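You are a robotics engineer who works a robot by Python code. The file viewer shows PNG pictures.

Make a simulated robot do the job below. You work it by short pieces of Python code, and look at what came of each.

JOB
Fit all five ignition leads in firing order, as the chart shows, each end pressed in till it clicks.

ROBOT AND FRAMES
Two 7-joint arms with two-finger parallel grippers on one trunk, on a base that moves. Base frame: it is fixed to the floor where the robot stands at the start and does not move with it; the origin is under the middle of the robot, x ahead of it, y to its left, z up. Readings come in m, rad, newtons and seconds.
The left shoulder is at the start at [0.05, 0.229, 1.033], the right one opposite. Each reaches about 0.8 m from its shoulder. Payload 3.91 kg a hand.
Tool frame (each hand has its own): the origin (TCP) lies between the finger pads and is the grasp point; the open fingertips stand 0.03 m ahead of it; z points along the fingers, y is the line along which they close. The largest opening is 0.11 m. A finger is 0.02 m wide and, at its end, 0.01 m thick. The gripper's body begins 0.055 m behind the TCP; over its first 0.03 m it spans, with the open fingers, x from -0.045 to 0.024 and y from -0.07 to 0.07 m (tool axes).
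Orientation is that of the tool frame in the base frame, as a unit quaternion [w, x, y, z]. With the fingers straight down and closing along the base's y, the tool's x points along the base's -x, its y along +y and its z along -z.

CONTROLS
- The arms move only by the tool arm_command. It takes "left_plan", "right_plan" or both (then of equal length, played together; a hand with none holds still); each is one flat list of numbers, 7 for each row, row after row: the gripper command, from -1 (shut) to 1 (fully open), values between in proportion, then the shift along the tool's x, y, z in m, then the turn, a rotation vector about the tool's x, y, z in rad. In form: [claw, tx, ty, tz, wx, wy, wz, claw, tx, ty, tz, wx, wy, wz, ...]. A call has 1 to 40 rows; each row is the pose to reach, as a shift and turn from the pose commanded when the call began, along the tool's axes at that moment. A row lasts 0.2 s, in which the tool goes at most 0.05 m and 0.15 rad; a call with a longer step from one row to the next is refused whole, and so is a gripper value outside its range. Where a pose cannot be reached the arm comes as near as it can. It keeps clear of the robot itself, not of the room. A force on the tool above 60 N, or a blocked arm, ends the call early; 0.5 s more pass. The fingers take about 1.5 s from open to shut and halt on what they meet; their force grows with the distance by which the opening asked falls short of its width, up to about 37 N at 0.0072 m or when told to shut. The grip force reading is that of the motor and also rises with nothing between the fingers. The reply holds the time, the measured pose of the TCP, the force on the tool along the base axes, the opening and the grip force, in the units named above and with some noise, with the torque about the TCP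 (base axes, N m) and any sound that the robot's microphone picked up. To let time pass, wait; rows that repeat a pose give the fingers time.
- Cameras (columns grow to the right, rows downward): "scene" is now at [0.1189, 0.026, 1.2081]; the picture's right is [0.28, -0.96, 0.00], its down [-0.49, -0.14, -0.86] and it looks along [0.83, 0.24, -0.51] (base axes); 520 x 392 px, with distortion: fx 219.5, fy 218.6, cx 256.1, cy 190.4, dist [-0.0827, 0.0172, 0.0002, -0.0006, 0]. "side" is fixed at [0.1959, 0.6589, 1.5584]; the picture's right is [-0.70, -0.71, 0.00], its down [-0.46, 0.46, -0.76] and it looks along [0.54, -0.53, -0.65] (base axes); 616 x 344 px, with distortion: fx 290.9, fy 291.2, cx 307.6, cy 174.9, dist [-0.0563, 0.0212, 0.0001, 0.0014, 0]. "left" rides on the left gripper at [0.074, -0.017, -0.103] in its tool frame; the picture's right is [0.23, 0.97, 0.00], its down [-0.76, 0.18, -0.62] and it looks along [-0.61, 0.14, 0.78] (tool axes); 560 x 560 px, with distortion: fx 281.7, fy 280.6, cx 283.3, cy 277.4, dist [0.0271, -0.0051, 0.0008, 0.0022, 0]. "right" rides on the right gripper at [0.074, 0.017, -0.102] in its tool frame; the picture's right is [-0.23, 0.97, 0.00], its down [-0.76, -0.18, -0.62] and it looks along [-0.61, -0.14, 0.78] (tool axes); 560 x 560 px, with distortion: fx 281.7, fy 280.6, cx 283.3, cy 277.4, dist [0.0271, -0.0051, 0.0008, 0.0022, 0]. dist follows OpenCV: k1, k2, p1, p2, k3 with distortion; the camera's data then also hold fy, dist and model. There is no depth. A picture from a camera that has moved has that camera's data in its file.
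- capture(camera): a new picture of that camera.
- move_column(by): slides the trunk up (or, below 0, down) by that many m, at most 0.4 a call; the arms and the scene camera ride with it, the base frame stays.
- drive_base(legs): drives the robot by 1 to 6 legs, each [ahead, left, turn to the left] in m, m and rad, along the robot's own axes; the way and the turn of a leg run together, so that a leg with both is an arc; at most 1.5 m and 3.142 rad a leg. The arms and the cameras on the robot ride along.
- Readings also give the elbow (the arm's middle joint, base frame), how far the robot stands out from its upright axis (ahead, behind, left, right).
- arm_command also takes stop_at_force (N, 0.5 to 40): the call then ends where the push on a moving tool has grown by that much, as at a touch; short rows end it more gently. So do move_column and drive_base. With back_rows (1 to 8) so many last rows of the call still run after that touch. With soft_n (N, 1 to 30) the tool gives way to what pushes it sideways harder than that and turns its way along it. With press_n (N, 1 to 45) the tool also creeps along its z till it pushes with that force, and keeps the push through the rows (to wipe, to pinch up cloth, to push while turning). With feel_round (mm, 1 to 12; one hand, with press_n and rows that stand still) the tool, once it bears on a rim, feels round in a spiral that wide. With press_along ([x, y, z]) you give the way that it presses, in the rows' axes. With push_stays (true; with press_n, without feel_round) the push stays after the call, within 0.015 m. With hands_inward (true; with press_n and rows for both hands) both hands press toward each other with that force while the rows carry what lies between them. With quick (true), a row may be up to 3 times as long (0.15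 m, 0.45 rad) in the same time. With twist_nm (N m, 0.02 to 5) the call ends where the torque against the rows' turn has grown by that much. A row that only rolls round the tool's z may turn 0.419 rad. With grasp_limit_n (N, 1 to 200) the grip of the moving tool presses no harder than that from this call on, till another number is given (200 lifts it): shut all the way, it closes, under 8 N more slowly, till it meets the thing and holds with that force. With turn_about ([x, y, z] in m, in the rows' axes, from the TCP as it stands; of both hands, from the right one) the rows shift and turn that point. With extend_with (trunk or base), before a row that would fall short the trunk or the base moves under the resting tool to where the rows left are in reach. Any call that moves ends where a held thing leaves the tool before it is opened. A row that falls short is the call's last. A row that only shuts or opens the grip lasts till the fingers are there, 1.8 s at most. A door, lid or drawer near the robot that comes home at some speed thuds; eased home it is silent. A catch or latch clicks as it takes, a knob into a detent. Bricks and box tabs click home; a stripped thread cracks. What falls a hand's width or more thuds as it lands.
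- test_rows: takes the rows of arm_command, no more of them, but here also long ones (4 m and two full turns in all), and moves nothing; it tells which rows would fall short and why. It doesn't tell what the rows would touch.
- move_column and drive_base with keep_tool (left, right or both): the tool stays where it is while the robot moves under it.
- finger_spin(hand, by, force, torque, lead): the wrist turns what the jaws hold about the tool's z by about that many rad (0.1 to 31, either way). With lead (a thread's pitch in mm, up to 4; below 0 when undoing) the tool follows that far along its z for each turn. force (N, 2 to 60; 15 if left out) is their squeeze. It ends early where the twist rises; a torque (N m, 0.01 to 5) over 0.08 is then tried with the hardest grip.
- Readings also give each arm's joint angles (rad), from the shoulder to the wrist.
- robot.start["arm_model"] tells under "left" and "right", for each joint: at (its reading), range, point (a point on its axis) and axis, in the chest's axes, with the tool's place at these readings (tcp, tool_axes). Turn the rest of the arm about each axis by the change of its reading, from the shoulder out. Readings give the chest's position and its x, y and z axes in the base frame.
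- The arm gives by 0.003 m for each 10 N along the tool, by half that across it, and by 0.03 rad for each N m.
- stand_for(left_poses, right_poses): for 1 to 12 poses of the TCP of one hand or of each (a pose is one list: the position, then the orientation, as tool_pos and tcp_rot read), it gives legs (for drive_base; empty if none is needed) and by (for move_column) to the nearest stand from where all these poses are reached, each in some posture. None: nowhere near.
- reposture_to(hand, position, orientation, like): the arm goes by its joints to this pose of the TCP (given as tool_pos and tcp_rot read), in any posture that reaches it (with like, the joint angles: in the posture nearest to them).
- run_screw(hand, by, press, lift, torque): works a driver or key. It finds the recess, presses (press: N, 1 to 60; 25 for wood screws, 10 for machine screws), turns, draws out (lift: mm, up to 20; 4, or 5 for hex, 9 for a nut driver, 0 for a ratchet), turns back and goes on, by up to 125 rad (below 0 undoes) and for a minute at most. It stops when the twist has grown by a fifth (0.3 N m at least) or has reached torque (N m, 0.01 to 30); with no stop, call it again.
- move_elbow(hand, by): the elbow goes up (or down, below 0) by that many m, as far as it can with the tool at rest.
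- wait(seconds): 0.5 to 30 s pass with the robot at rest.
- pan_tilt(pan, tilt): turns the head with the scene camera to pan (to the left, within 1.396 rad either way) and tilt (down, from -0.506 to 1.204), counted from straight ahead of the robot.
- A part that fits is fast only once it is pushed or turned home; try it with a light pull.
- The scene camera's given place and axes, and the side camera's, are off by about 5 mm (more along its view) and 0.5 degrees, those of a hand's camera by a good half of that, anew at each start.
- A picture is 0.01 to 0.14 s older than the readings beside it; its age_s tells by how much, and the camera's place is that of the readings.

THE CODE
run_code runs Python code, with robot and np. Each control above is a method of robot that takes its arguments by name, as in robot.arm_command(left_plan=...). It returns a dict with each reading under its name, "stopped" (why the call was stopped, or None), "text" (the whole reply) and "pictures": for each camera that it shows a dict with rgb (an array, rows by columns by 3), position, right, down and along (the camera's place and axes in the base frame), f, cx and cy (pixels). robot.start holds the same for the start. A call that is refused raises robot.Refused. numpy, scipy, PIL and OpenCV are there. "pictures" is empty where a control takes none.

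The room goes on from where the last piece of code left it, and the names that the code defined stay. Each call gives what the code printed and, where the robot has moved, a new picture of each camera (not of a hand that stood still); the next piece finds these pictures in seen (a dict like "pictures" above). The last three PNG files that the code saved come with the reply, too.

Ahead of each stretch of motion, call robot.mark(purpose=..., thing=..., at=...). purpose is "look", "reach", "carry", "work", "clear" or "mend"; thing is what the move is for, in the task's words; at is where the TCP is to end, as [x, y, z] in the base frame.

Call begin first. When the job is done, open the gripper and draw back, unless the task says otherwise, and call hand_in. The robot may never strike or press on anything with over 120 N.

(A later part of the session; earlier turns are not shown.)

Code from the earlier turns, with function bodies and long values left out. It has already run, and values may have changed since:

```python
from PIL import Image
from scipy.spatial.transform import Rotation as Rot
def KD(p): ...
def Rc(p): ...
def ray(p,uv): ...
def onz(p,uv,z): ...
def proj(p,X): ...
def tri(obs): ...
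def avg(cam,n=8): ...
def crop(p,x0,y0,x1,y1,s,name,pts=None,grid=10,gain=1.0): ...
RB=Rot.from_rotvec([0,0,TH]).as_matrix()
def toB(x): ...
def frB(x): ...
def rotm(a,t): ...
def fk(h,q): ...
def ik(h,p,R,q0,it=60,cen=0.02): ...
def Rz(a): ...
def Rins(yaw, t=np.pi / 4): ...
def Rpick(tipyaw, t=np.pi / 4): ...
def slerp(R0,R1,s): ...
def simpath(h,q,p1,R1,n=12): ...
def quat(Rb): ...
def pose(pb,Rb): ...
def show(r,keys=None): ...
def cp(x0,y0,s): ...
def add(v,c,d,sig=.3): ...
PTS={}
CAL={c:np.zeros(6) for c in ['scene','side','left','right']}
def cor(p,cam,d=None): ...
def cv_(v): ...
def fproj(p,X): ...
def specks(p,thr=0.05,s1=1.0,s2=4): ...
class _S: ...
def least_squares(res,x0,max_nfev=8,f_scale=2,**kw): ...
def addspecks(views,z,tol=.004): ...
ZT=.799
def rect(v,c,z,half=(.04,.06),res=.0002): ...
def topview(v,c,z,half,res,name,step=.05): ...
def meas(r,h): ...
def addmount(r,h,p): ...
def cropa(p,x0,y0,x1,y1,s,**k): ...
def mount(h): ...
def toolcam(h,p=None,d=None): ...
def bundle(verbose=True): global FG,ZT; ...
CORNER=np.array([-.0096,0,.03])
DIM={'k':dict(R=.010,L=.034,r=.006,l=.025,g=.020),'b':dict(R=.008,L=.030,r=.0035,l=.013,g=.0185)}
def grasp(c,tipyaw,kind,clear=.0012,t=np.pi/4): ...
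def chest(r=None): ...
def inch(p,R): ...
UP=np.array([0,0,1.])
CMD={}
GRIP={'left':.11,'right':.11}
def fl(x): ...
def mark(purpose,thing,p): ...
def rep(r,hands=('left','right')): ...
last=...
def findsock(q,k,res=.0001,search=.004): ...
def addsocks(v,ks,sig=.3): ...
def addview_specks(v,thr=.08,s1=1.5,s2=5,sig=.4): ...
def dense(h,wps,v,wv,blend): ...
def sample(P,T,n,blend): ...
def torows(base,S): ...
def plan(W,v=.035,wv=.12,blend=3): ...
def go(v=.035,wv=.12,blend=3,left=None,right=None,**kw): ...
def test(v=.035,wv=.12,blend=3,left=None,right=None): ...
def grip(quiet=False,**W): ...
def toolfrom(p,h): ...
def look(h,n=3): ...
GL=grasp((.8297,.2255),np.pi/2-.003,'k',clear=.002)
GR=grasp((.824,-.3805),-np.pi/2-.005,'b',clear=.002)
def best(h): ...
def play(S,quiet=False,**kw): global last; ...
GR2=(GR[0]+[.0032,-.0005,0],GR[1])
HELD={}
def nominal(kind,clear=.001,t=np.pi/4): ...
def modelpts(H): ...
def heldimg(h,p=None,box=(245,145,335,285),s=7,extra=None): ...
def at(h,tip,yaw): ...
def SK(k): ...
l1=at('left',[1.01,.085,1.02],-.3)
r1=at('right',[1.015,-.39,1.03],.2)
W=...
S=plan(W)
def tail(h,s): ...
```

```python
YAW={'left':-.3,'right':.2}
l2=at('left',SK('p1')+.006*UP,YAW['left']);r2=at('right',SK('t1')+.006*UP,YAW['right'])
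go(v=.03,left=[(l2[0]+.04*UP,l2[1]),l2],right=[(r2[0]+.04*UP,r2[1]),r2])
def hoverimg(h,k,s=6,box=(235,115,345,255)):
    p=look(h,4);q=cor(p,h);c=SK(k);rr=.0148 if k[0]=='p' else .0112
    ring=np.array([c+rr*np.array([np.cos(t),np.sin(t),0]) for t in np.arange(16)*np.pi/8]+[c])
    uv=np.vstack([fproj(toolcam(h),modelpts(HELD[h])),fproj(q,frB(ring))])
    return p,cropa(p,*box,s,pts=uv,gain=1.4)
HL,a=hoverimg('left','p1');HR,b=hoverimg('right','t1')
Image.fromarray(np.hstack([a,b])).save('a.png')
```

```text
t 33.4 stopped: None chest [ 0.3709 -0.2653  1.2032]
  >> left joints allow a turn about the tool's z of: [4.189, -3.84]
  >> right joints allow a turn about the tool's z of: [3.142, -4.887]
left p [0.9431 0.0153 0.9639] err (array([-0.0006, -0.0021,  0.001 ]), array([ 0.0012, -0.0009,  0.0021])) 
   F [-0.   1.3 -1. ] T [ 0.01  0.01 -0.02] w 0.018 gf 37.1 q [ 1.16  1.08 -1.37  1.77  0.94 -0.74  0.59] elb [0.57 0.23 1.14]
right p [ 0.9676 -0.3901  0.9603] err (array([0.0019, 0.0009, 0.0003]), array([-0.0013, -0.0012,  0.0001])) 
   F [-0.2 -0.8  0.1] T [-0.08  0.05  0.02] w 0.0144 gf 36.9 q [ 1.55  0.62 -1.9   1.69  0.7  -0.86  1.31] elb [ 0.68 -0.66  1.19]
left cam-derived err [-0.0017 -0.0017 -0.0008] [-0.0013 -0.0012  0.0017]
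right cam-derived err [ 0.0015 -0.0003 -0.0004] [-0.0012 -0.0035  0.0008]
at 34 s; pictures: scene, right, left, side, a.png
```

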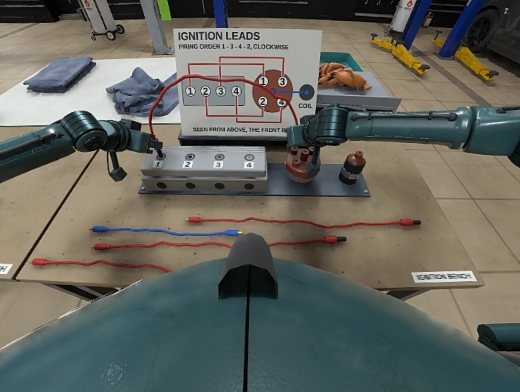

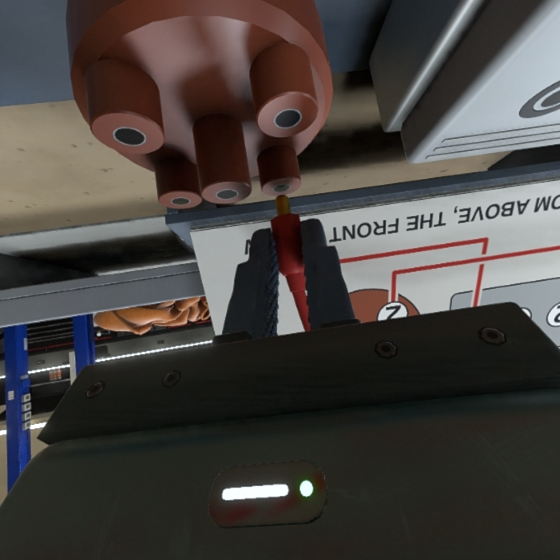

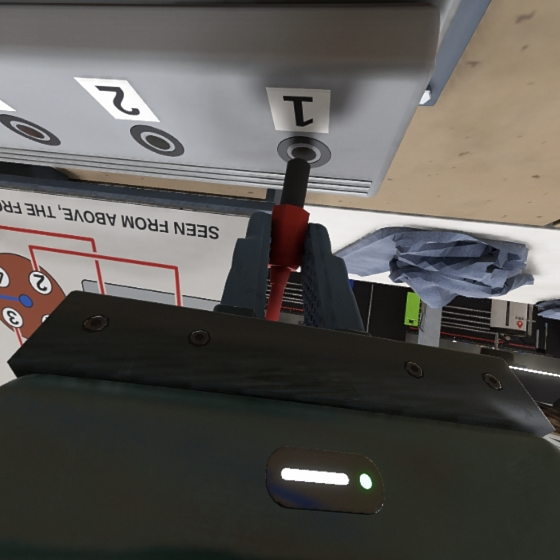

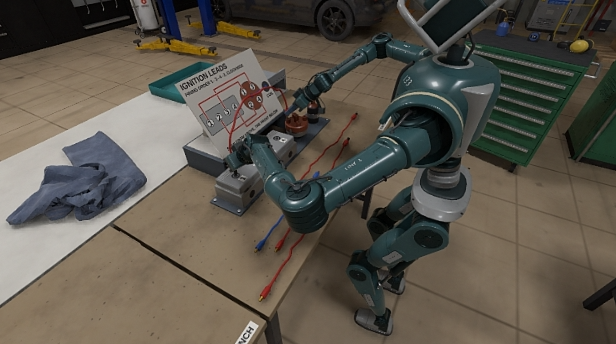

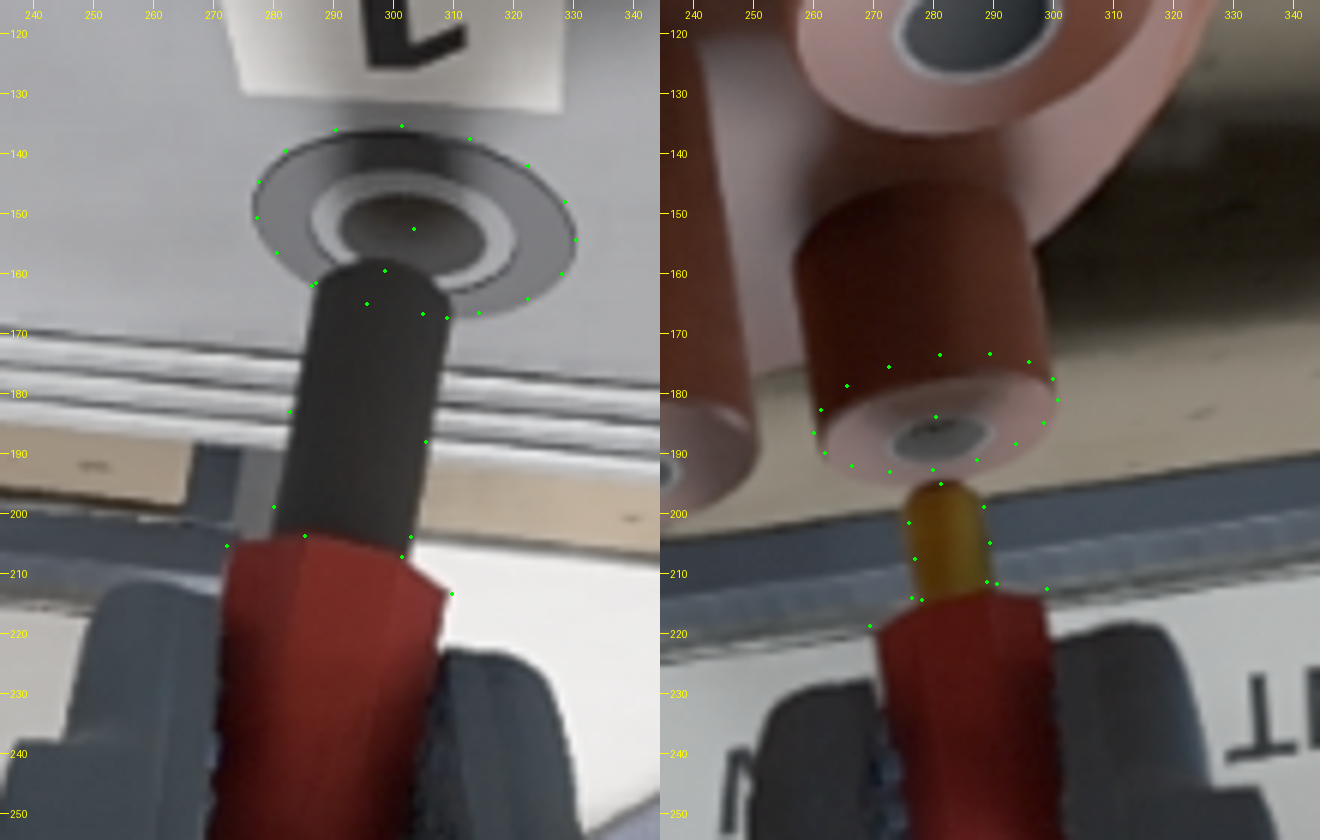

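```python
def locate(h,p,ks,k0,maxc=7):
    d=np.zeros(6)
    for it in range(2):
        q=cor(p,h,CAL[h]+d);ob=[]
        for k in ks:
            pb,c=findsock(q,k,search=.007 if it==0 else .004)
            if it==1:print('  ',k,(pb-SK(k))[:2],round(float(c),1))
            if c<maxc:ob.append((k,fproj(q,frB(pb))[0]))
        Pw=np.array([PTS[k] for k,_ in ob]);uv=np.array([u for _,u in ob])
        res=lambda x:np.r_[((fproj(cor(p,h,CAL[h]+x),Pw)-uv)/.4).ravel(),x/([.0012]*3+[.0015]*3)]
        d=least_squares(res,np.zeros(6)).x
    q=cor(p,h,CAL[h]+d);tc=toolcam(h);Rt=RB.T@Rc(q)@Rc(tc).T;t=toB(q['position'])-Rt@tc['position']
    off=t+Rt@HELD[h]['tip']-SK(k0)
    print(h,'tool-CMD',t-CMD[h][0],'tip-socket',off,'axis',Rt@HELD[h]['a']);return off
oL=locate('left',HL,['p1','p2','p3'],'p1');oR=locate('right',HR,['t1','t2','t3','t4','tc'],'t1')
```

```text
p1 [-0.0004 -0.0001] 19.3
   p2 [0. 0.] 6.8
   p3 [ 0.0002 -0.0003] 8.7
left tool-CMD [-0.0021 -0.0018 -0.0012] tip-socket [-0.002  -0.0018  0.0048] axis [ 0.001  -0.0012 -1.    ]
   t1 [-0.0022 -0.0002] 7.7
   t2 [0.0003 0.0005] 10.9
   t3 [0.0004 0.    ] 3.1
   t4 [ 0.     -0.0001] 2.7
   tc [0.0004 0.    ] 5.0
right tool-CMD [ 0.0016 -0.0002 -0.0027] tip-socket [ 0.0017 -0.0003  0.0034] axis [ 0.0032 -0.0011 -1.    ]
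at 34 s; pictures: none, as the robot has not moved
```

```python
SEAT={}
def seatpose(h,off):
    SEAT[h]=CMD[h][0]-off-DIM[HELD[h]['kind']]['l']*UP;return SEAT[h]
sL=seatpose('left',oL);sR=seatpose('right',oR)
mark('work','lead 1 plug boot into plug 1',sL)
go(v=.004,blend=1,left=[(np.r_[sL[:2],CMD['left'][0][2]-.001],None),(sL-.001*UP,None)],stop_at_force=10)
print('above seat',best('left')[0]-sL)
```

```text
t 35.5 stopped: stopped in row 6 (left hand): the force on the tool changed by as much as was asked; the commanded pose now lies on the row's line, as far along as the tool got chest [ 0.3708 -0.2654  1.2031]
  >> left joints allow a turn about the tool's z of: [4.363, -3.84]
  >> stopped in row 6 (left hand): the force on the tool changed by as much as was asked; the commanded pose now lies on the row's line, as far along as the tool got
left p [0.9453 0.0193 0.9566] err (array([-0.0004,  0.0001,  0.0295]), array([ 0.0018, -0.0104, -0.0009])) 
   F [-0.1  0.3  2. ] T [-0.01 -0.07  0.02] w 0.018 gf 36.5 q [ 1.14  1.08 -1.37  1.75  0.92 -0.71  0.58] elb [0.57 0.23 1.14]
left CMD now [0.9457 0.0192 0.9569] meas [0.9451 0.019  0.9569]
above seat [-0.0006 -0.0002  0.0287]
at 36 s; pictures: scene, left, side
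```

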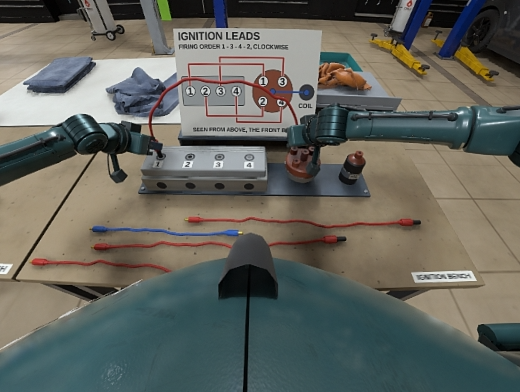

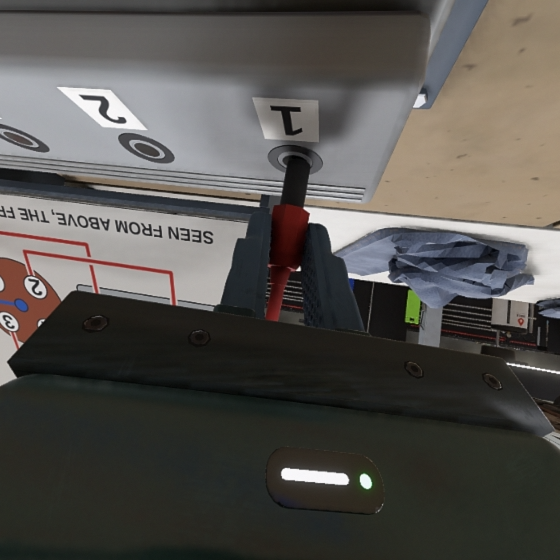

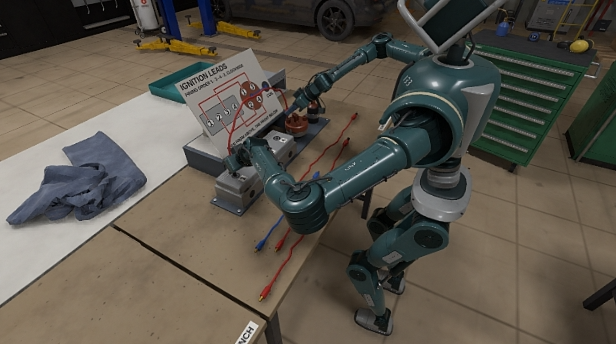

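```python
HL2,a=hoverimg('left','p1',s=9,box=(255,130,335,230))
b=cropa(HL2,255,130,335,230,9,gain=1.8)
Image.fromarray(np.hstack([a,b])).save('a.png')
o=locate('left',HL2,['p2','p3'],'p1',maxc=10)
```

```text
left cam-derived err [-0.0011 -0.0005  0.0002] [ 0.0016 -0.01   -0.0016]
   p2 [ 0. -0.] 7.2
   p3 [ 0.0001 -0.0002] 15.1
left tool-CMD [-0.0017 -0.0002 -0.0017] tip-socket [ 0.0009  0.0017 -0.0016] axis [ 0.0096  0.0019 -1.    ]
at 38 s; pictures: a.png
```

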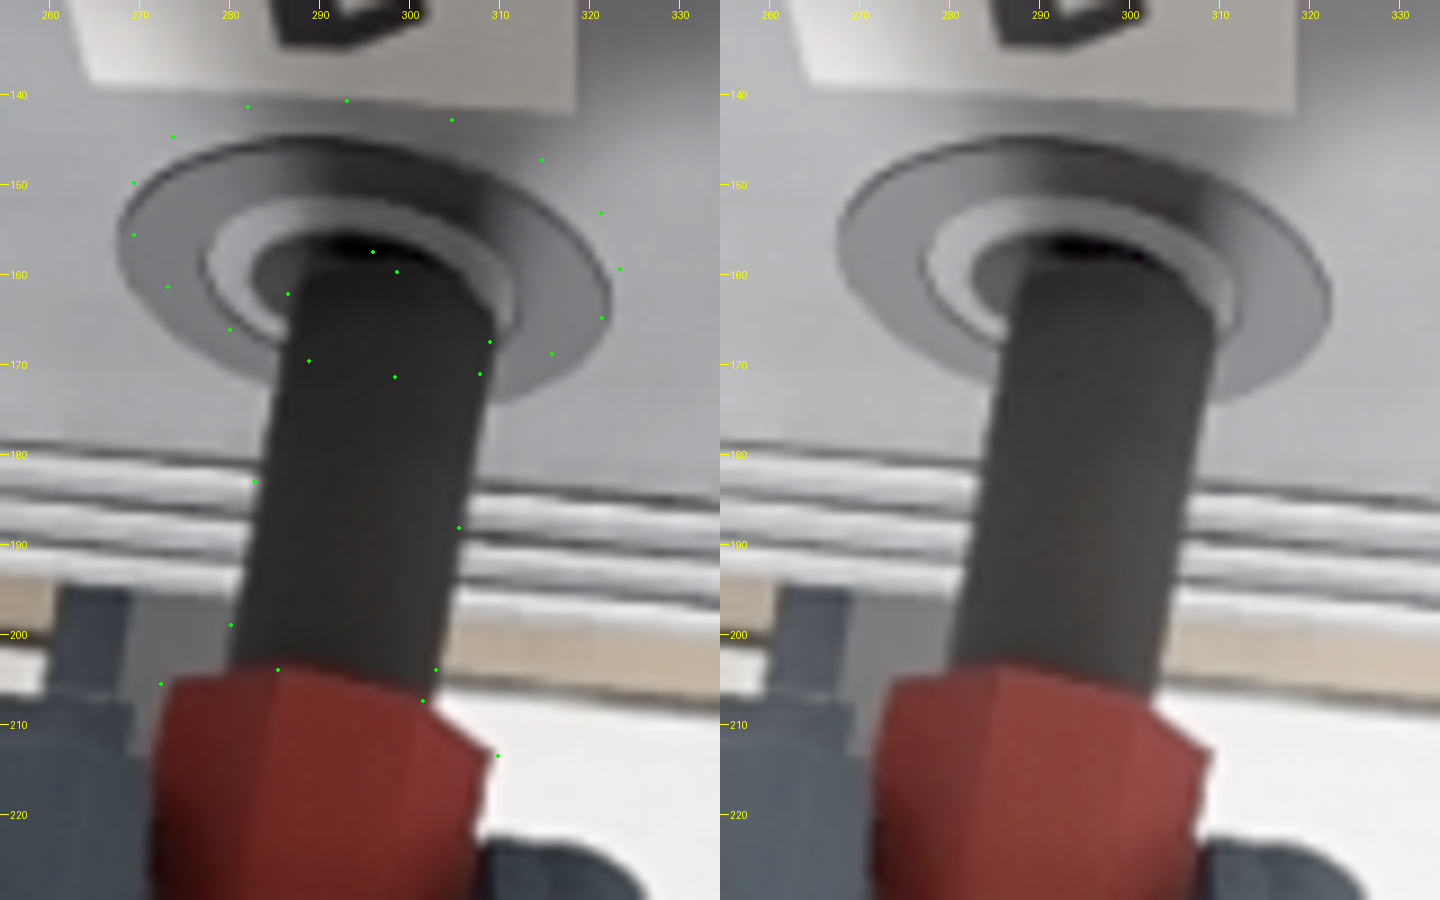

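```python
DIM['k']['l']=.0283;HELD['left']['tip']=HELD['left']['tip']-.0017*HELD['left']['a']
def nudge(h,d,**kw): return play({h:[(CMD[h][0]+np.array(d),CMD[h][1],GRIP[h])]},**kw)
def press(h,n=25,feel=3,rows=3):
    kw=dict(press_n=n,press_along=fl(CMD[h][1].T@-UP))
    if feel:kw['feel_round']=feel
    return play({h:[(CMD[h][0],CMD[h][1],GRIP[h])]*rows},**kw)
def tipz(h,k):
    p,R=best(h);o=p+R@HELD[h]['tip']-SK(k);print('tip - socket',o);return o
nudge('left',[-.0007,-.0014,0],quiet=True)
press('left');tipz('left','p1')
HL3,a=hoverimg('left','p1',s=7);Image.fromarray(a).save('a.png')
```

```text
t 43.9 stopped: stopped in row 3 (left hand): it sank and bears again, or is held from two sides; the commanded pose is now the measured one chest [ 0.3685 -0.2662  1.203 ]
  >> left joints allow a turn about the tool's z of: [4.712, -3.84]
  >> the left tool went since the first touch: [-0.0013, 0.0001, -0.0262]
  >> heard: snap
  >> stopped in row 3 (left hand): it sank and bears again, or is held from two sides; the commanded pose is now the measured one
left p [0.9432 0.0175 0.928 ] err (array([-0.0018, -0.0003, -0.0289]), array([-0.0083, -0.0251,  0.0013])) 
   F [-3.2  0.8  3.4] T [-0.07  0.18  0.  ] w 0.018 gf 36.7 q [ 1.06  1.06 -1.36  1.72  0.84 -0.65  0.62] elb [0.57 0.22 1.12]
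tip - socket [ 0.0004 -0.0003 -0.0261]
left cam-derived err [-0.0005  0.0001  0.0006] [-0.0086 -0.0238 -0.0003]
at 44 s; pictures: scene, left, side, a.png
```

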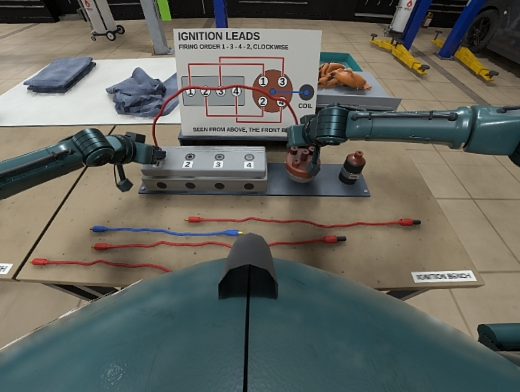

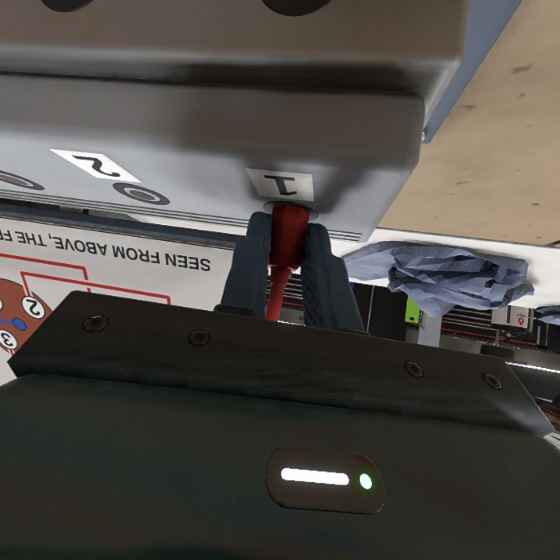

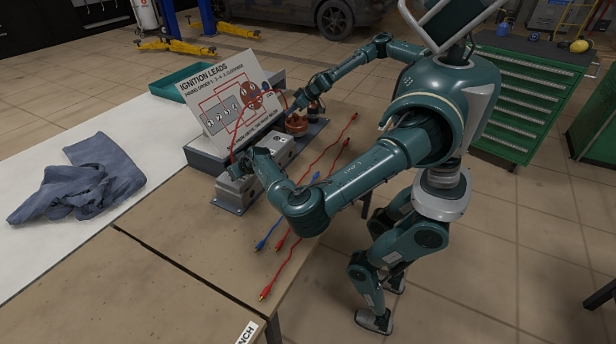

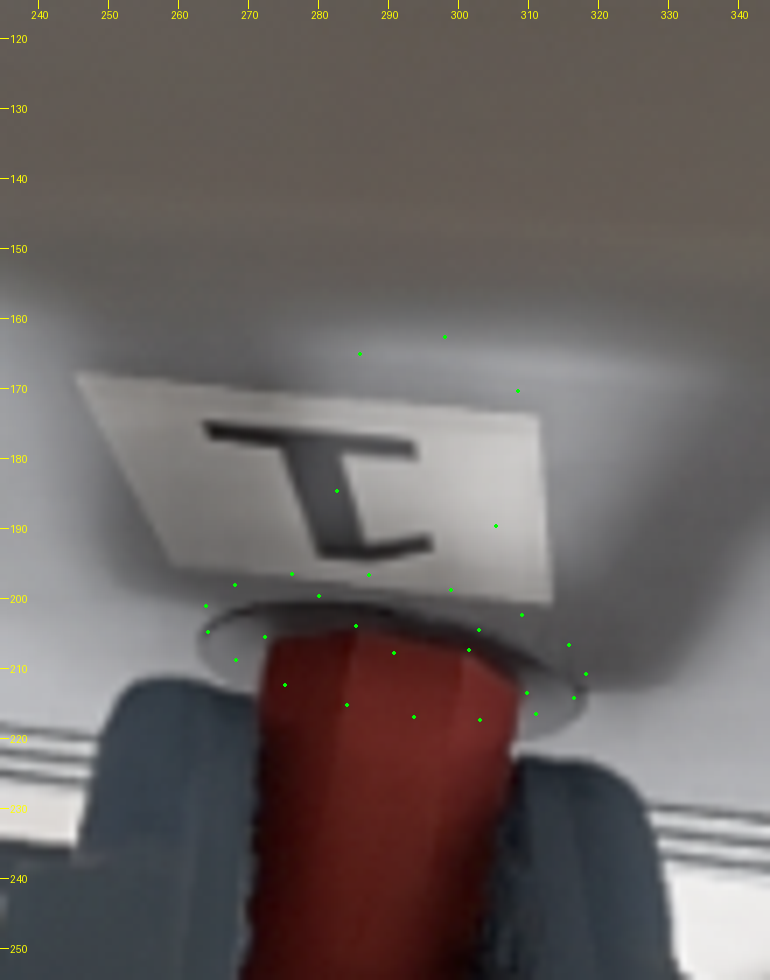

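```python
CMD['left']=best('left')
_play=play
def play(S,quiet=False,**kw):
    r=_play(S,quiet,**kw)
    if r['stopped'] and 'now the measured' in r['stopped']:
        for h in S: CMD[h]=best(h)
    return r
HR,a=hoverimg('right','t1',s=9,box=(245,150,325,240))
oR=locate('right',HR,['t2','t3','t4','tc'],'t1',maxc=12)
Image.fromarray(np.hstack([a,cropa(HR,245,150,325,240,9,gain=1.8)])).save('a.png')
```

```text
right cam-derived err [ 0.0021 -0.0003  0.0002] [-0.0016 -0.0039  0.0003]
   t2 [0.0001 0.0001] 11.3
   t3 [-0.0001  0.0001] 3.0
   t4 [ 0. -0.] 2.8
   tc [-0.0003 -0.    ] 5.4
right tool-CMD [ 0.0012 -0.0008 -0.002 ] tip-socket [ 0.0014 -0.0008  0.0041] axis [ 0.0038 -0.002  -1.    ]
at 46 s; pictures: a.png
```

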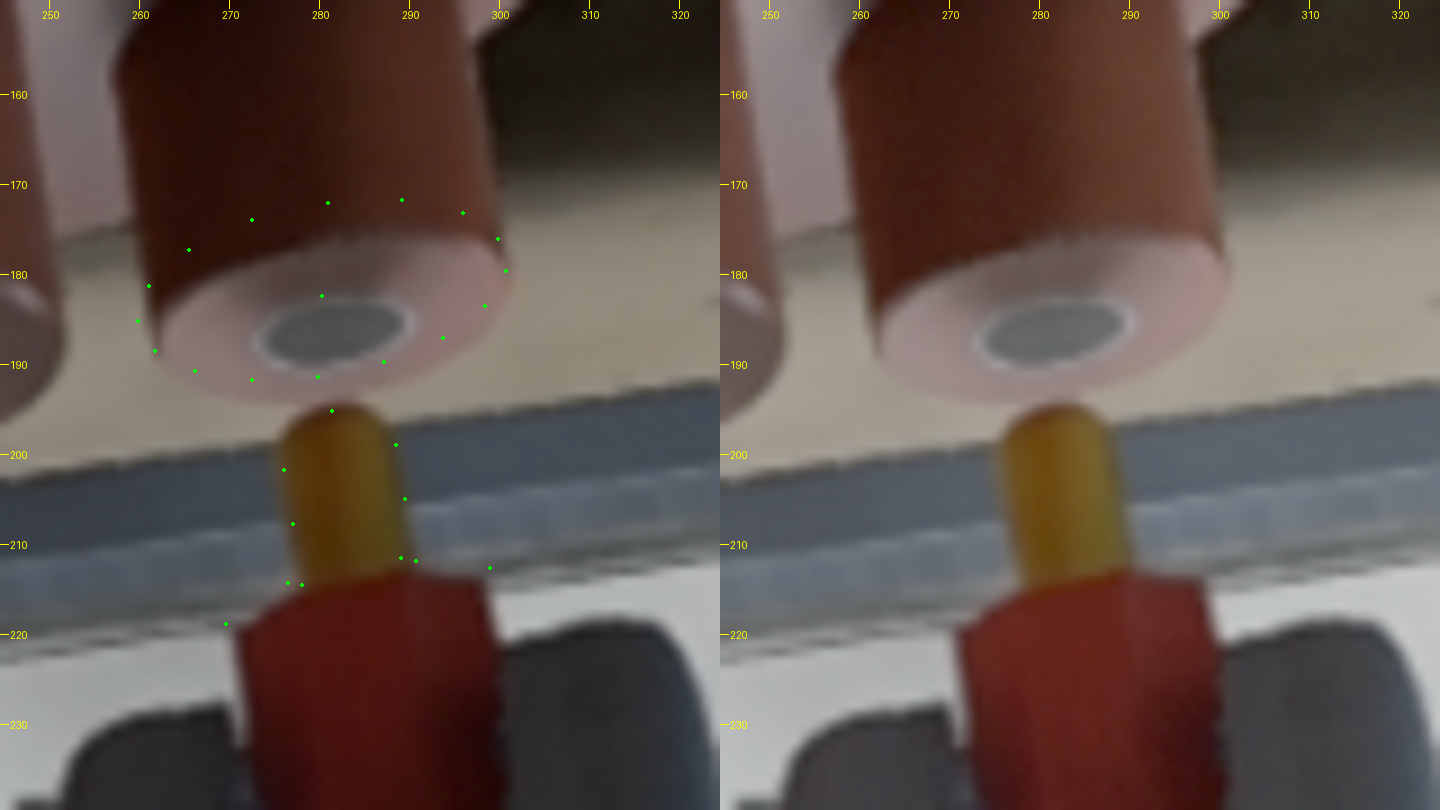

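```python
DIM['b']['l']=.0122;HELD['right']['tip']=HELD['right']['tip']-.0008*HELD['right']['a']
mark('work','lead 1 pin into cap tower 1',seatpose('right',oR))
nudge('right',[-.0011,.0005,-.002],quiet=True)
press('right',22);tipz('right','t1')
HR,a=hoverimg('right','t1',s=9,box=(245,160,325,250));Image.fromarray(np.hstack([a,cropa(HR,245,160,325,250,9,gain=1.8)])).save('a.png')
rep(last,['left'])
```

```text
t 50.6 stopped: stopped in row 3 (right hand): it sank and bears again, or is held from two sides; the commanded pose is now the measured one chest [ 0.3683 -0.2661  1.2031]
  >> right joints allow a turn about the tool's z of: [2.967, -5.061]
  >> the right tool went since the first touch: [-0.0015, -0.0006, -0.0092]
  >> heard: snap
  >> stopped in row 3 (right hand): it sank and bears again, or is held from two sides; the commanded pose is now the measured one
right p [ 0.9624 -0.391   0.9414] err (array([-0.0022, -0.0005, -0.0166]), array([ 0.0011, -0.0453,  0.0044])) 
   F [-4.6 -0.6  4.2] T [-0.04  0.15 -0.05] w 0.0144 gf 37.3 q [ 1.48  0.62 -1.88  1.7   0.57 -0.86  1.37] elb [ 0.68 -0.66  1.17]
tip - socket [-0.0008  0.0002 -0.0106]
right cam-derived err [0.0006 0.     0.0003] [-0.0002  0.0008 -0.0013]
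t 50.6 stopped: stopped in row 3 (right hand): it sank and bears again, or is held from two sides; the commanded pose is now the measured one chest [ 0.3683 -0.2661  1.2031]
  >> right joints allow a turn about the tool's z of: [2.967, -5.061]
  >> the right tool went since the first touch: [-0.0015, -0.0006, -0.0092]
  >> heard: snap
  >> stopped in row 3 (right hand): it sank and bears again, or is held from two sides; the commanded pose is now the measured one
left p [0.9431 0.0175 0.9279] err (array([ 0.0004, -0.0001, -0.0007]), array([ 0.0017, -0.0038, -0.0002])) 
   F [-0.7 -0.3  1.7] T [-0.05 -0.02  0.  ] w 0.018 gf 37.1 q [ 1.06  1.06 -1.36  1.73  0.83 -0.64  0.63] elb [0.57 0.22 1.12]
at 51 s; pictures: scene, right, side, a.png
```

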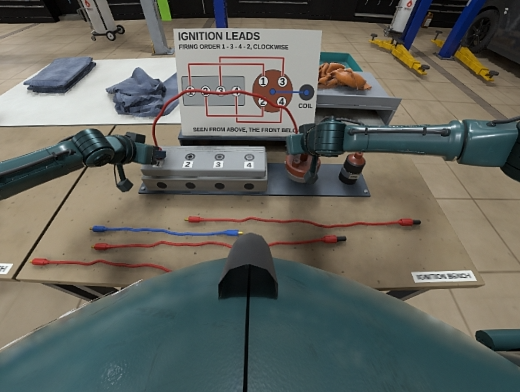

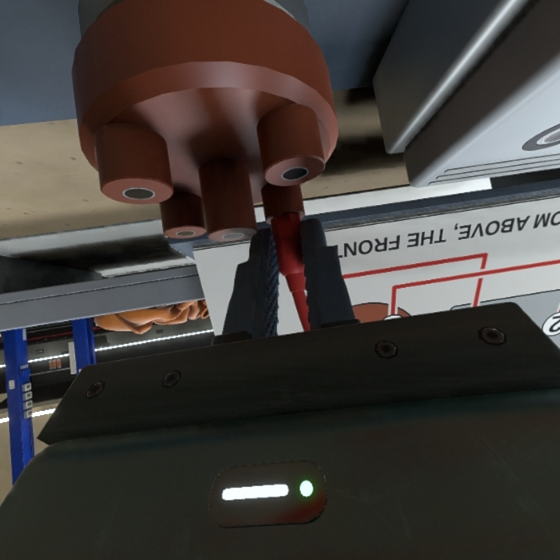

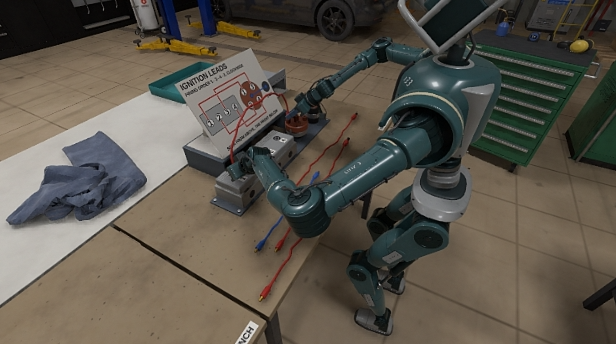

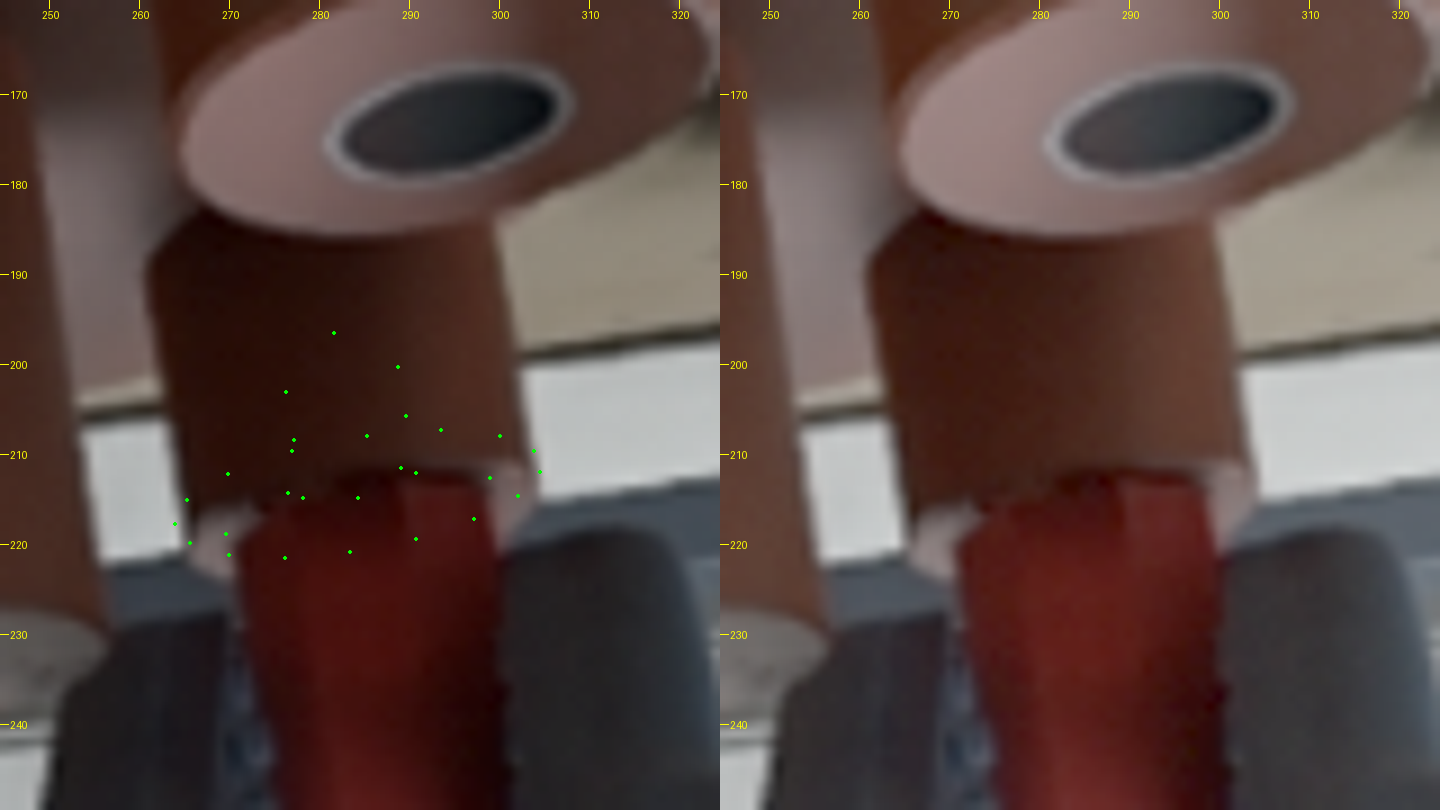

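```python
def pull(hs,d=.0025,f=7):
    return play({h:[(CMD[h][0]+d*s*UP,CMD[h][1],GRIP[h]) for s in (.33,.66,1)] for h in hs},stop_at_force=f)
mark('work','light pull on both ends of lead 1',CMD['left'][0]+.002*UP)
pull(['left','right']);
topview('L1',(.79,-.1),ZT+.008,(.04,.06),.00014,'a.png',.01);
```

```text
t 51.3 stopped: None chest [ 0.371  -0.2658  1.2026]
  >> left joints allow a turn about the tool's z of: [4.538, -3.84]
  >> right joints allow a turn about the tool's z of: [2.967, -5.061]
left p [0.9434 0.0175 0.9281] err (array([ 0.0007, -0.0001, -0.003 ]), array([ 0.0016,  0.0056, -0.0036])) 
   F [-2.8 -0.6  1.3] T [-0.03  0.15 -0.08] w 0.018 gf 36.3 q [ 1.06  1.06 -1.36  1.72  0.85 -0.65  0.62] elb [0.57 0.23 1.12]
right p [ 0.9625 -0.3909  0.9415] err (array([-0.0004,  0.    , -0.0027]), array([-0.0006,  0.0037, -0.0014])) 
   F [-2.1 -0.4 -2.2] T [0.03 0.12 0.  ] w 0.0144 gf 37.0 q [ 1.48  0.62 -1.88  1.7   0.58 -0.86  1.37] elb [ 0.68 -0.66  1.17]
at 51 s; pictures: scene, side, a.png
```

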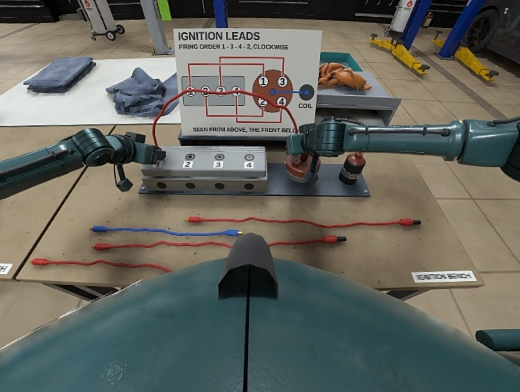

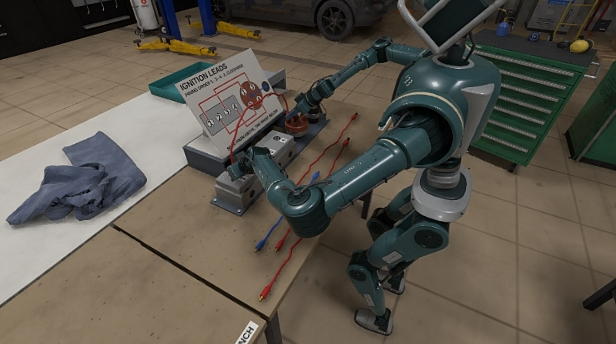

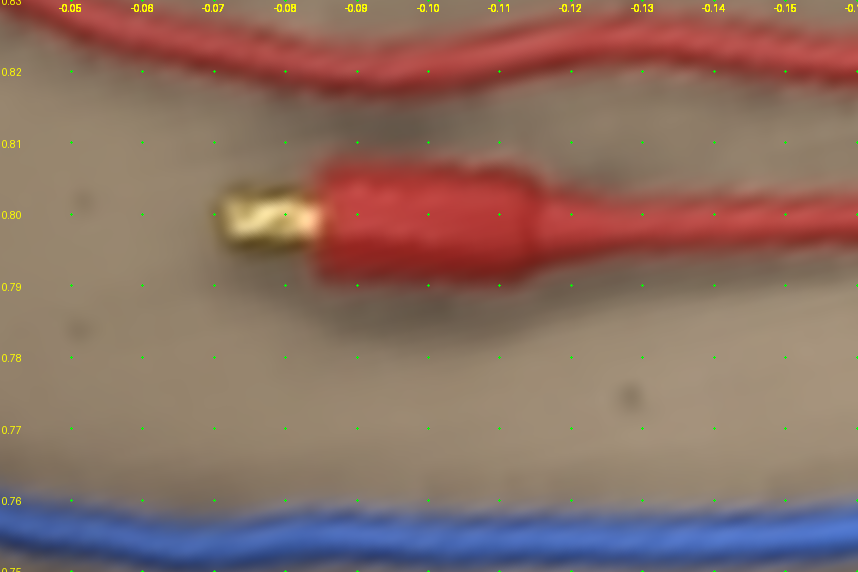

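```python
pull(['left','right'],d=.002,f=6);
GB=grasp((.799,-.0998),np.pi/2,'b',clear=.0025)
GCl=grasp((.764,.165),np.pi/2,'b',clear=.0025)
def back(h,d=.06): return (CMD[h][0]-d*CMD[h][1][:,2],CMD[h][1])
W=dict(left=[back('left'),(GCl[0]+[0,.03,.13],GCl[1],.028)],right=[back('right',.07),(np.array([.82,-.28,.99]),slerp(CMD['right'][1],GB[1],.55),.028),(GB[0]+.08*UP,GB[1]),(GB[0]+.03*UP,GB[1])])
test(**W)
```

```text
t 52.5 stopped: None chest [ 0.3716 -0.2656  1.2026]
  >> left joints allow a turn about the tool's z of: [4.538, -3.84]
  >> right joints allow a turn about the tool's z of: [3.142, -5.061]
left p [0.9442 0.0179 0.9285] err (array([ 0.0016,  0.0003, -0.0046]), array([ 0.0021,  0.0101, -0.0017])) 
   F [-4.1 -1.2 -4.3] T [ 0.04  0.28 -0.03] w 0.018 gf 36.7 q [ 1.07  1.06 -1.36  1.72  0.86 -0.66  0.61] elb [0.57 0.23 1.12]
right p [ 0.9629 -0.3909  0.9416] err (array([-0.0001,  0.    , -0.0046]), array([-0.0013,  0.0108, -0.0042])) 
   F [-1.8  0.6 -7. ] T [-0.04  0.26  0.03] w 0.0144 gf 36.6 q [ 1.49  0.62 -1.88  1.7   0.59 -0.86  1.36] elb [ 0.68 -0.66  1.17]
rows 26 every row is in reach
at 52 s; pictures: scene, side
```

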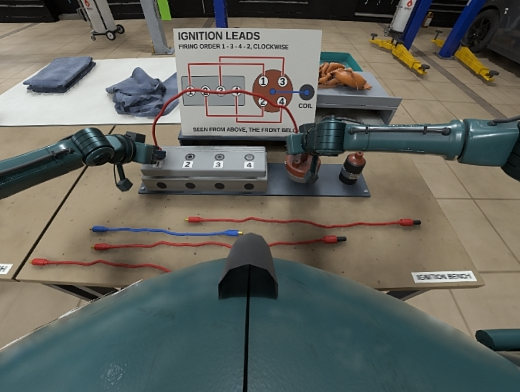

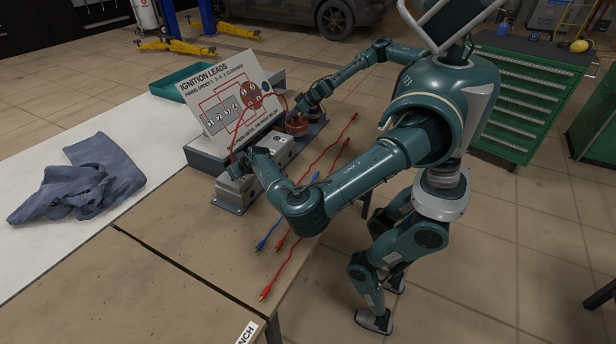

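```python
PLUG=['p1','t1']
def handpts(h,w):
    w=max(w,.015);P=[]
    for z in np.arange(-.05,.0301,.005):
        th=.010 if z>.009 else .018
        for x in (-.0096,.0096):
            for y in (w/2,w/2+th):P+=[(x,y,z,0),(x,-y,z,0)]
    for z in (-.053,-.08,-.11):
        for x in (-.045,-.01,.024):
            for y in np.linspace(-.06,.06,7):P.append((x,y,z,0))
    P.append(tuple(mount(h)[0]+[.007,0,-.009])+(.02,));P+=[(0,0,-.15,.045),(0,0,-.19,.055)]
    return np.array(P)
def sdbox(X,lo,hi):
    d=np.maximum(np.array(lo)-X,X-np.array(hi));return np.linalg.norm(np.maximum(d,0),axis=1)+np.minimum(d.max(1),0)
def sdcyl(X,c,r,z1):
    d=np.c_[np.linalg.norm(X[:,:2]-c[:2],axis=1)-r,X[:,2]-z1];return np.linalg.norm(np.maximum(d,0),axis=1)+np.minimum(d.max(1),0)
CABLES={}
def clearance(S):
    for h,s in S.items():
        out={}
        for i,(p,R,w) in enumerate(s):
            P=handpts(h,w);Xw=p+P[:,:3]@R.T
            D={'table':Xw[:,2]-ZT,'block':sdbox(Xw,[.898,-.312,0],[1.02,.072,.8945]),'cap':sdcyl(Xw,SK('tc'),.05,.888),'coil':np.minimum(sdcyl(Xw,SK('coil'),.028,.9),sdcyl(Xw,SK('coil'),.011,.921)),
               'chart':np.maximum(((1.05+(Xw[:,2]-.895)*.545)-Xw[:,0])*.878,np.abs(Xw[:,1]+.245)-.215)}
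            for k in ('t1','t2','t3','t4','tc'):D[k]=sdcyl(Xw,SK(k),.011,SK(k)[2]+.001)
            for k in PLUG:D['boot'+k]=np.minimum(sdcyl(Xw,SK(k),.0108 if k[0]=='p' else .0087,SK(k)[2]+.035),sdcyl(Xw,SK(k),.005,SK(k)[2]+.055))
            for k,C in CABLES.items():D['cab'+k]=np.linalg.norm(Xw[:,None]-C[None],axis=2).min(1)-.0035
            for k,d in D.items():
                d=d-P[:,3];j=d.argmin()
                if d[j]<out.get(k,(.02,))[0]:out[k]=(round(float(d[j]),4),i,tuple(float(a) for a in P[j,:3].round(3)))
        print(h,len(s),out)
mark('clear','lead 1',back('right')[0])
grip(left=.032,right=.025,quiet=True)
W=dict(left=[back('left'),(GCl[0]+[0,.03,.13],GCl[1],.028)],right=[back('right',.07),(np.array([.82,-.28,.99]),slerp(CMD['right'][1],GB[1],.55),.028),(GB[0]+.08*UP,GB[1]),(GB[0]+.03*UP,GB[1])])
S=plan(W);clearance(S)
```

```text
left 26 {'block': (0.014, 0, (0.01, 0.026, 0.03)), 'bootp1': (0.0051, 0, (-0.01, 0.016, 0.025))}
right 26 {'t1': (0.0146, 0, (0.01, -0.012, 0.03)), 'tc': (0.0079, 0, (0.01, -0.022, 0.025)), 'boott1': (0.0033, 0, (-0.01, -0.012, 0.03))}
at 54 s; pictures: scene, right, left, side
```

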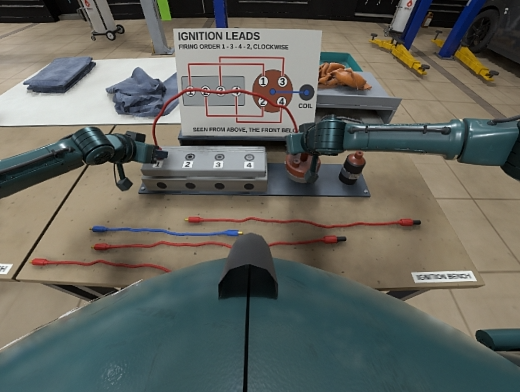

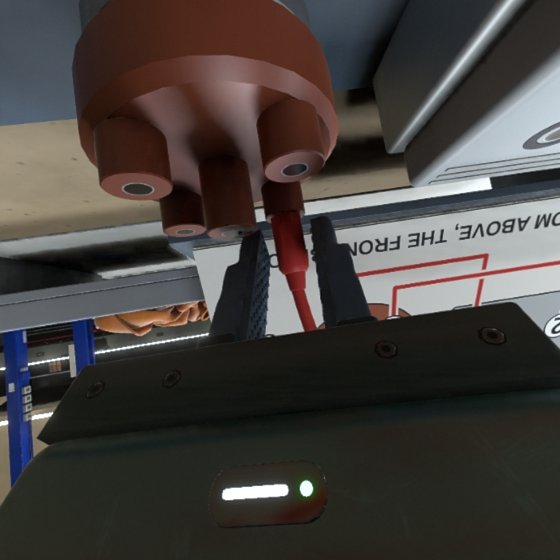

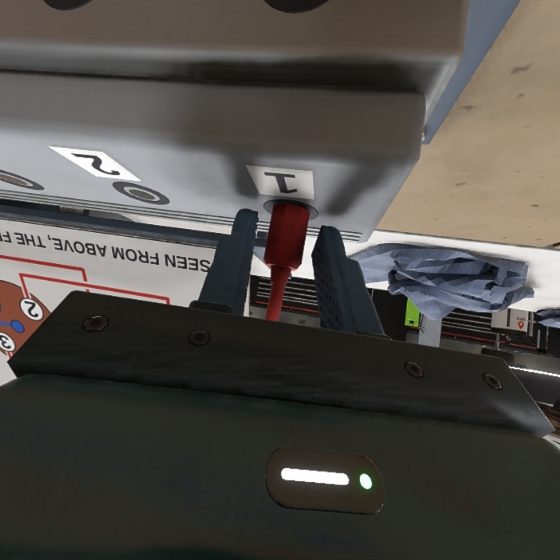

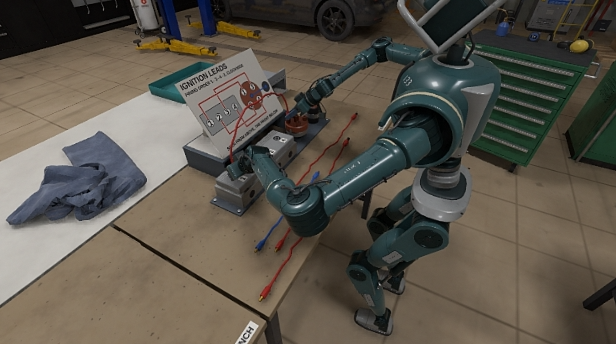

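```python
mark('reach','cap end of lead 3',GB[0])
play(S)
R5=look('right');topview(cor(R5,'right'),(.8,-.1),ZT+.008,(.04,.06),.00014,'a.png',.01);
```

```text
t 59.4 stopped: None chest [ 0.3709 -0.2669  1.2042]
  >> left joints allow a turn about the tool's z of: [2.269, -3.84]
  >> right joints allow a turn about the tool's z of: [0.698, -5.585]
left p [0.7658 0.1747 0.9558] err (array([ 0.0018, -0.0024, -0.0027]), array([ 0.0032, -0.0018, -0.0012])) 
   F [-0.2  0.5  0.3] T [-0.03 -0.    0.  ] w 0.0281 gf 0.0 q [ 1.37  1.17 -1.71  1.97  0.84 -1.9  -0.76] elb [0.56 0.24 1.17]
right p [ 0.8006 -0.117   0.8569] err (array([ 0.0016,  0.0007, -0.0016]), array([-0.    ,  0.0013, -0.0003])) 
   F [ 0.  -0.9  1.1] T [-0.    0.02  0.  ] w 0.0283 gf 0.2 q [ 0.98  0.16 -1.45  1.37  1.37 -0.76  2.6 ] elb [ 0.68 -0.52  1.03]
right cam-derived err [ 0.0022  0.0018 -0.0016] [0.0011 0.0029 0.001 ]
at 59 s; pictures: scene, right, left, side, a.png
```

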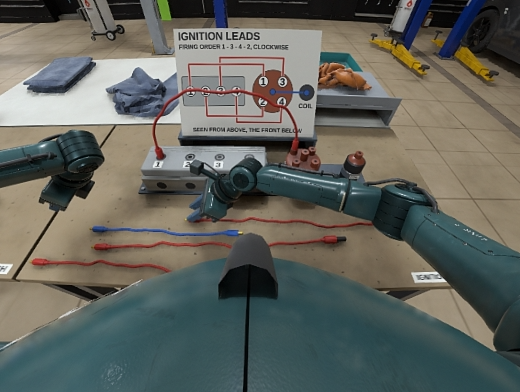

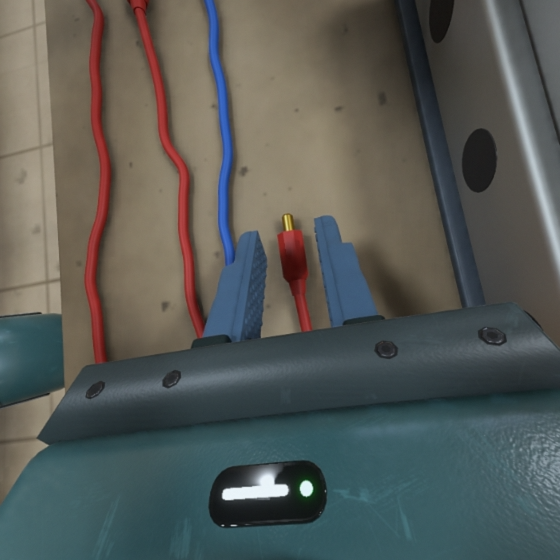

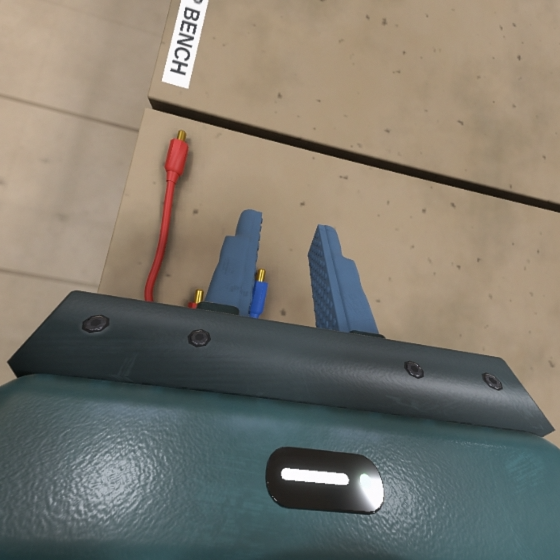

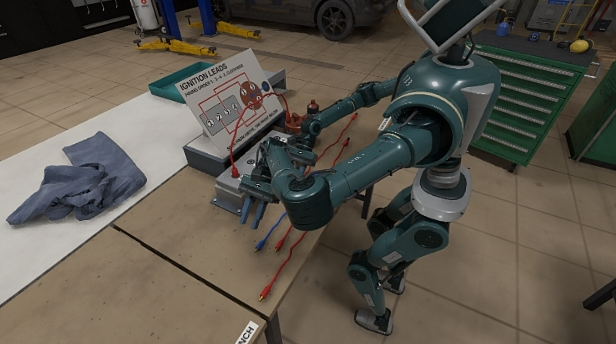

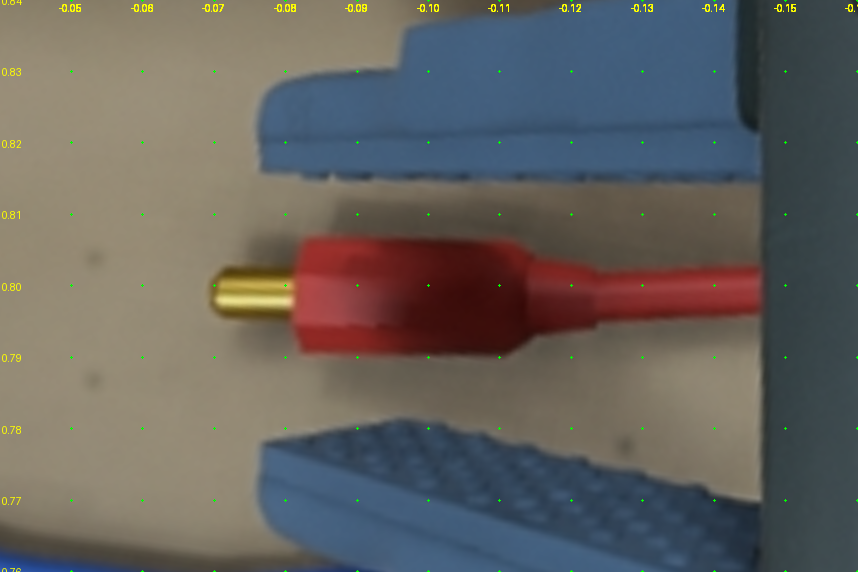

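```python
def sync(h,g=.8):
    p,R=best(h);CMD[h]=(CMD[h][0]+g*(p-CMD[h][0]),slerp(CMD[h][1],R,g*.6))
def relgrasp(h,p,c,yaw,kind,clear=.0015,t=np.pi/4):
    # c measured in picture p: take it relative to the tool
    G=grasp(c,yaw,kind,clear,t);e=toolfrom(p,h)[0]-CMD[h][0];e[2]=0
    return G[0]-e,G[1]
sync('right');sync('left')
GB=relgrasp('right',R5,(.7985,-.098),np.pi/2,'b')
go(v=.012,blend=2,right=[GB],stop_at_force=8)
if not last['stopped']:
    grip(right=0)
    HELD['right']=nominal('b',.0015)
    Image.fromarray(heldimg('right',box=(250,180,320,280),s=9)).save('a.png')
```

```text
t 61.2 stopped: None chest [ 0.3707 -0.267   1.2043]
  >> right joints allow a turn about the tool's z of: [0.524, -5.585]
right p [ 0.7977 -0.1176  0.8291] err (array([-0.0001, -0.0009,  0.0016]), array([-0.0015,  0.0002, -0.0008])) 
   F [-0.   0.3  2.2] T [ 0.04 -0.03  0.02] w 0.0283 gf 0.3 q [ 0.92  0.14 -1.46  1.3   1.38 -0.72  2.52] elb [ 0.67 -0.52  1.02]
t 62.0 stopped: None chest [ 0.3705 -0.267   1.2042]
  >> right joints allow a turn about the tool's z of: [0.524, -5.585]
right p [ 0.7973 -0.1178  0.8291] err (array([-0.0005, -0.0011,  0.0016]), array([0.005 , 0.0008, 0.0029])) 
   F [-1.1 -0.3  2.9] T [0.02 0.04 0.01] w 0.0143 gf 37.0 q [ 0.92  0.14 -1.46  1.3   1.38 -0.72  2.52] elb [ 0.67 -0.52  1.02]
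at 62 s; pictures: scene, right, side, a.png
```

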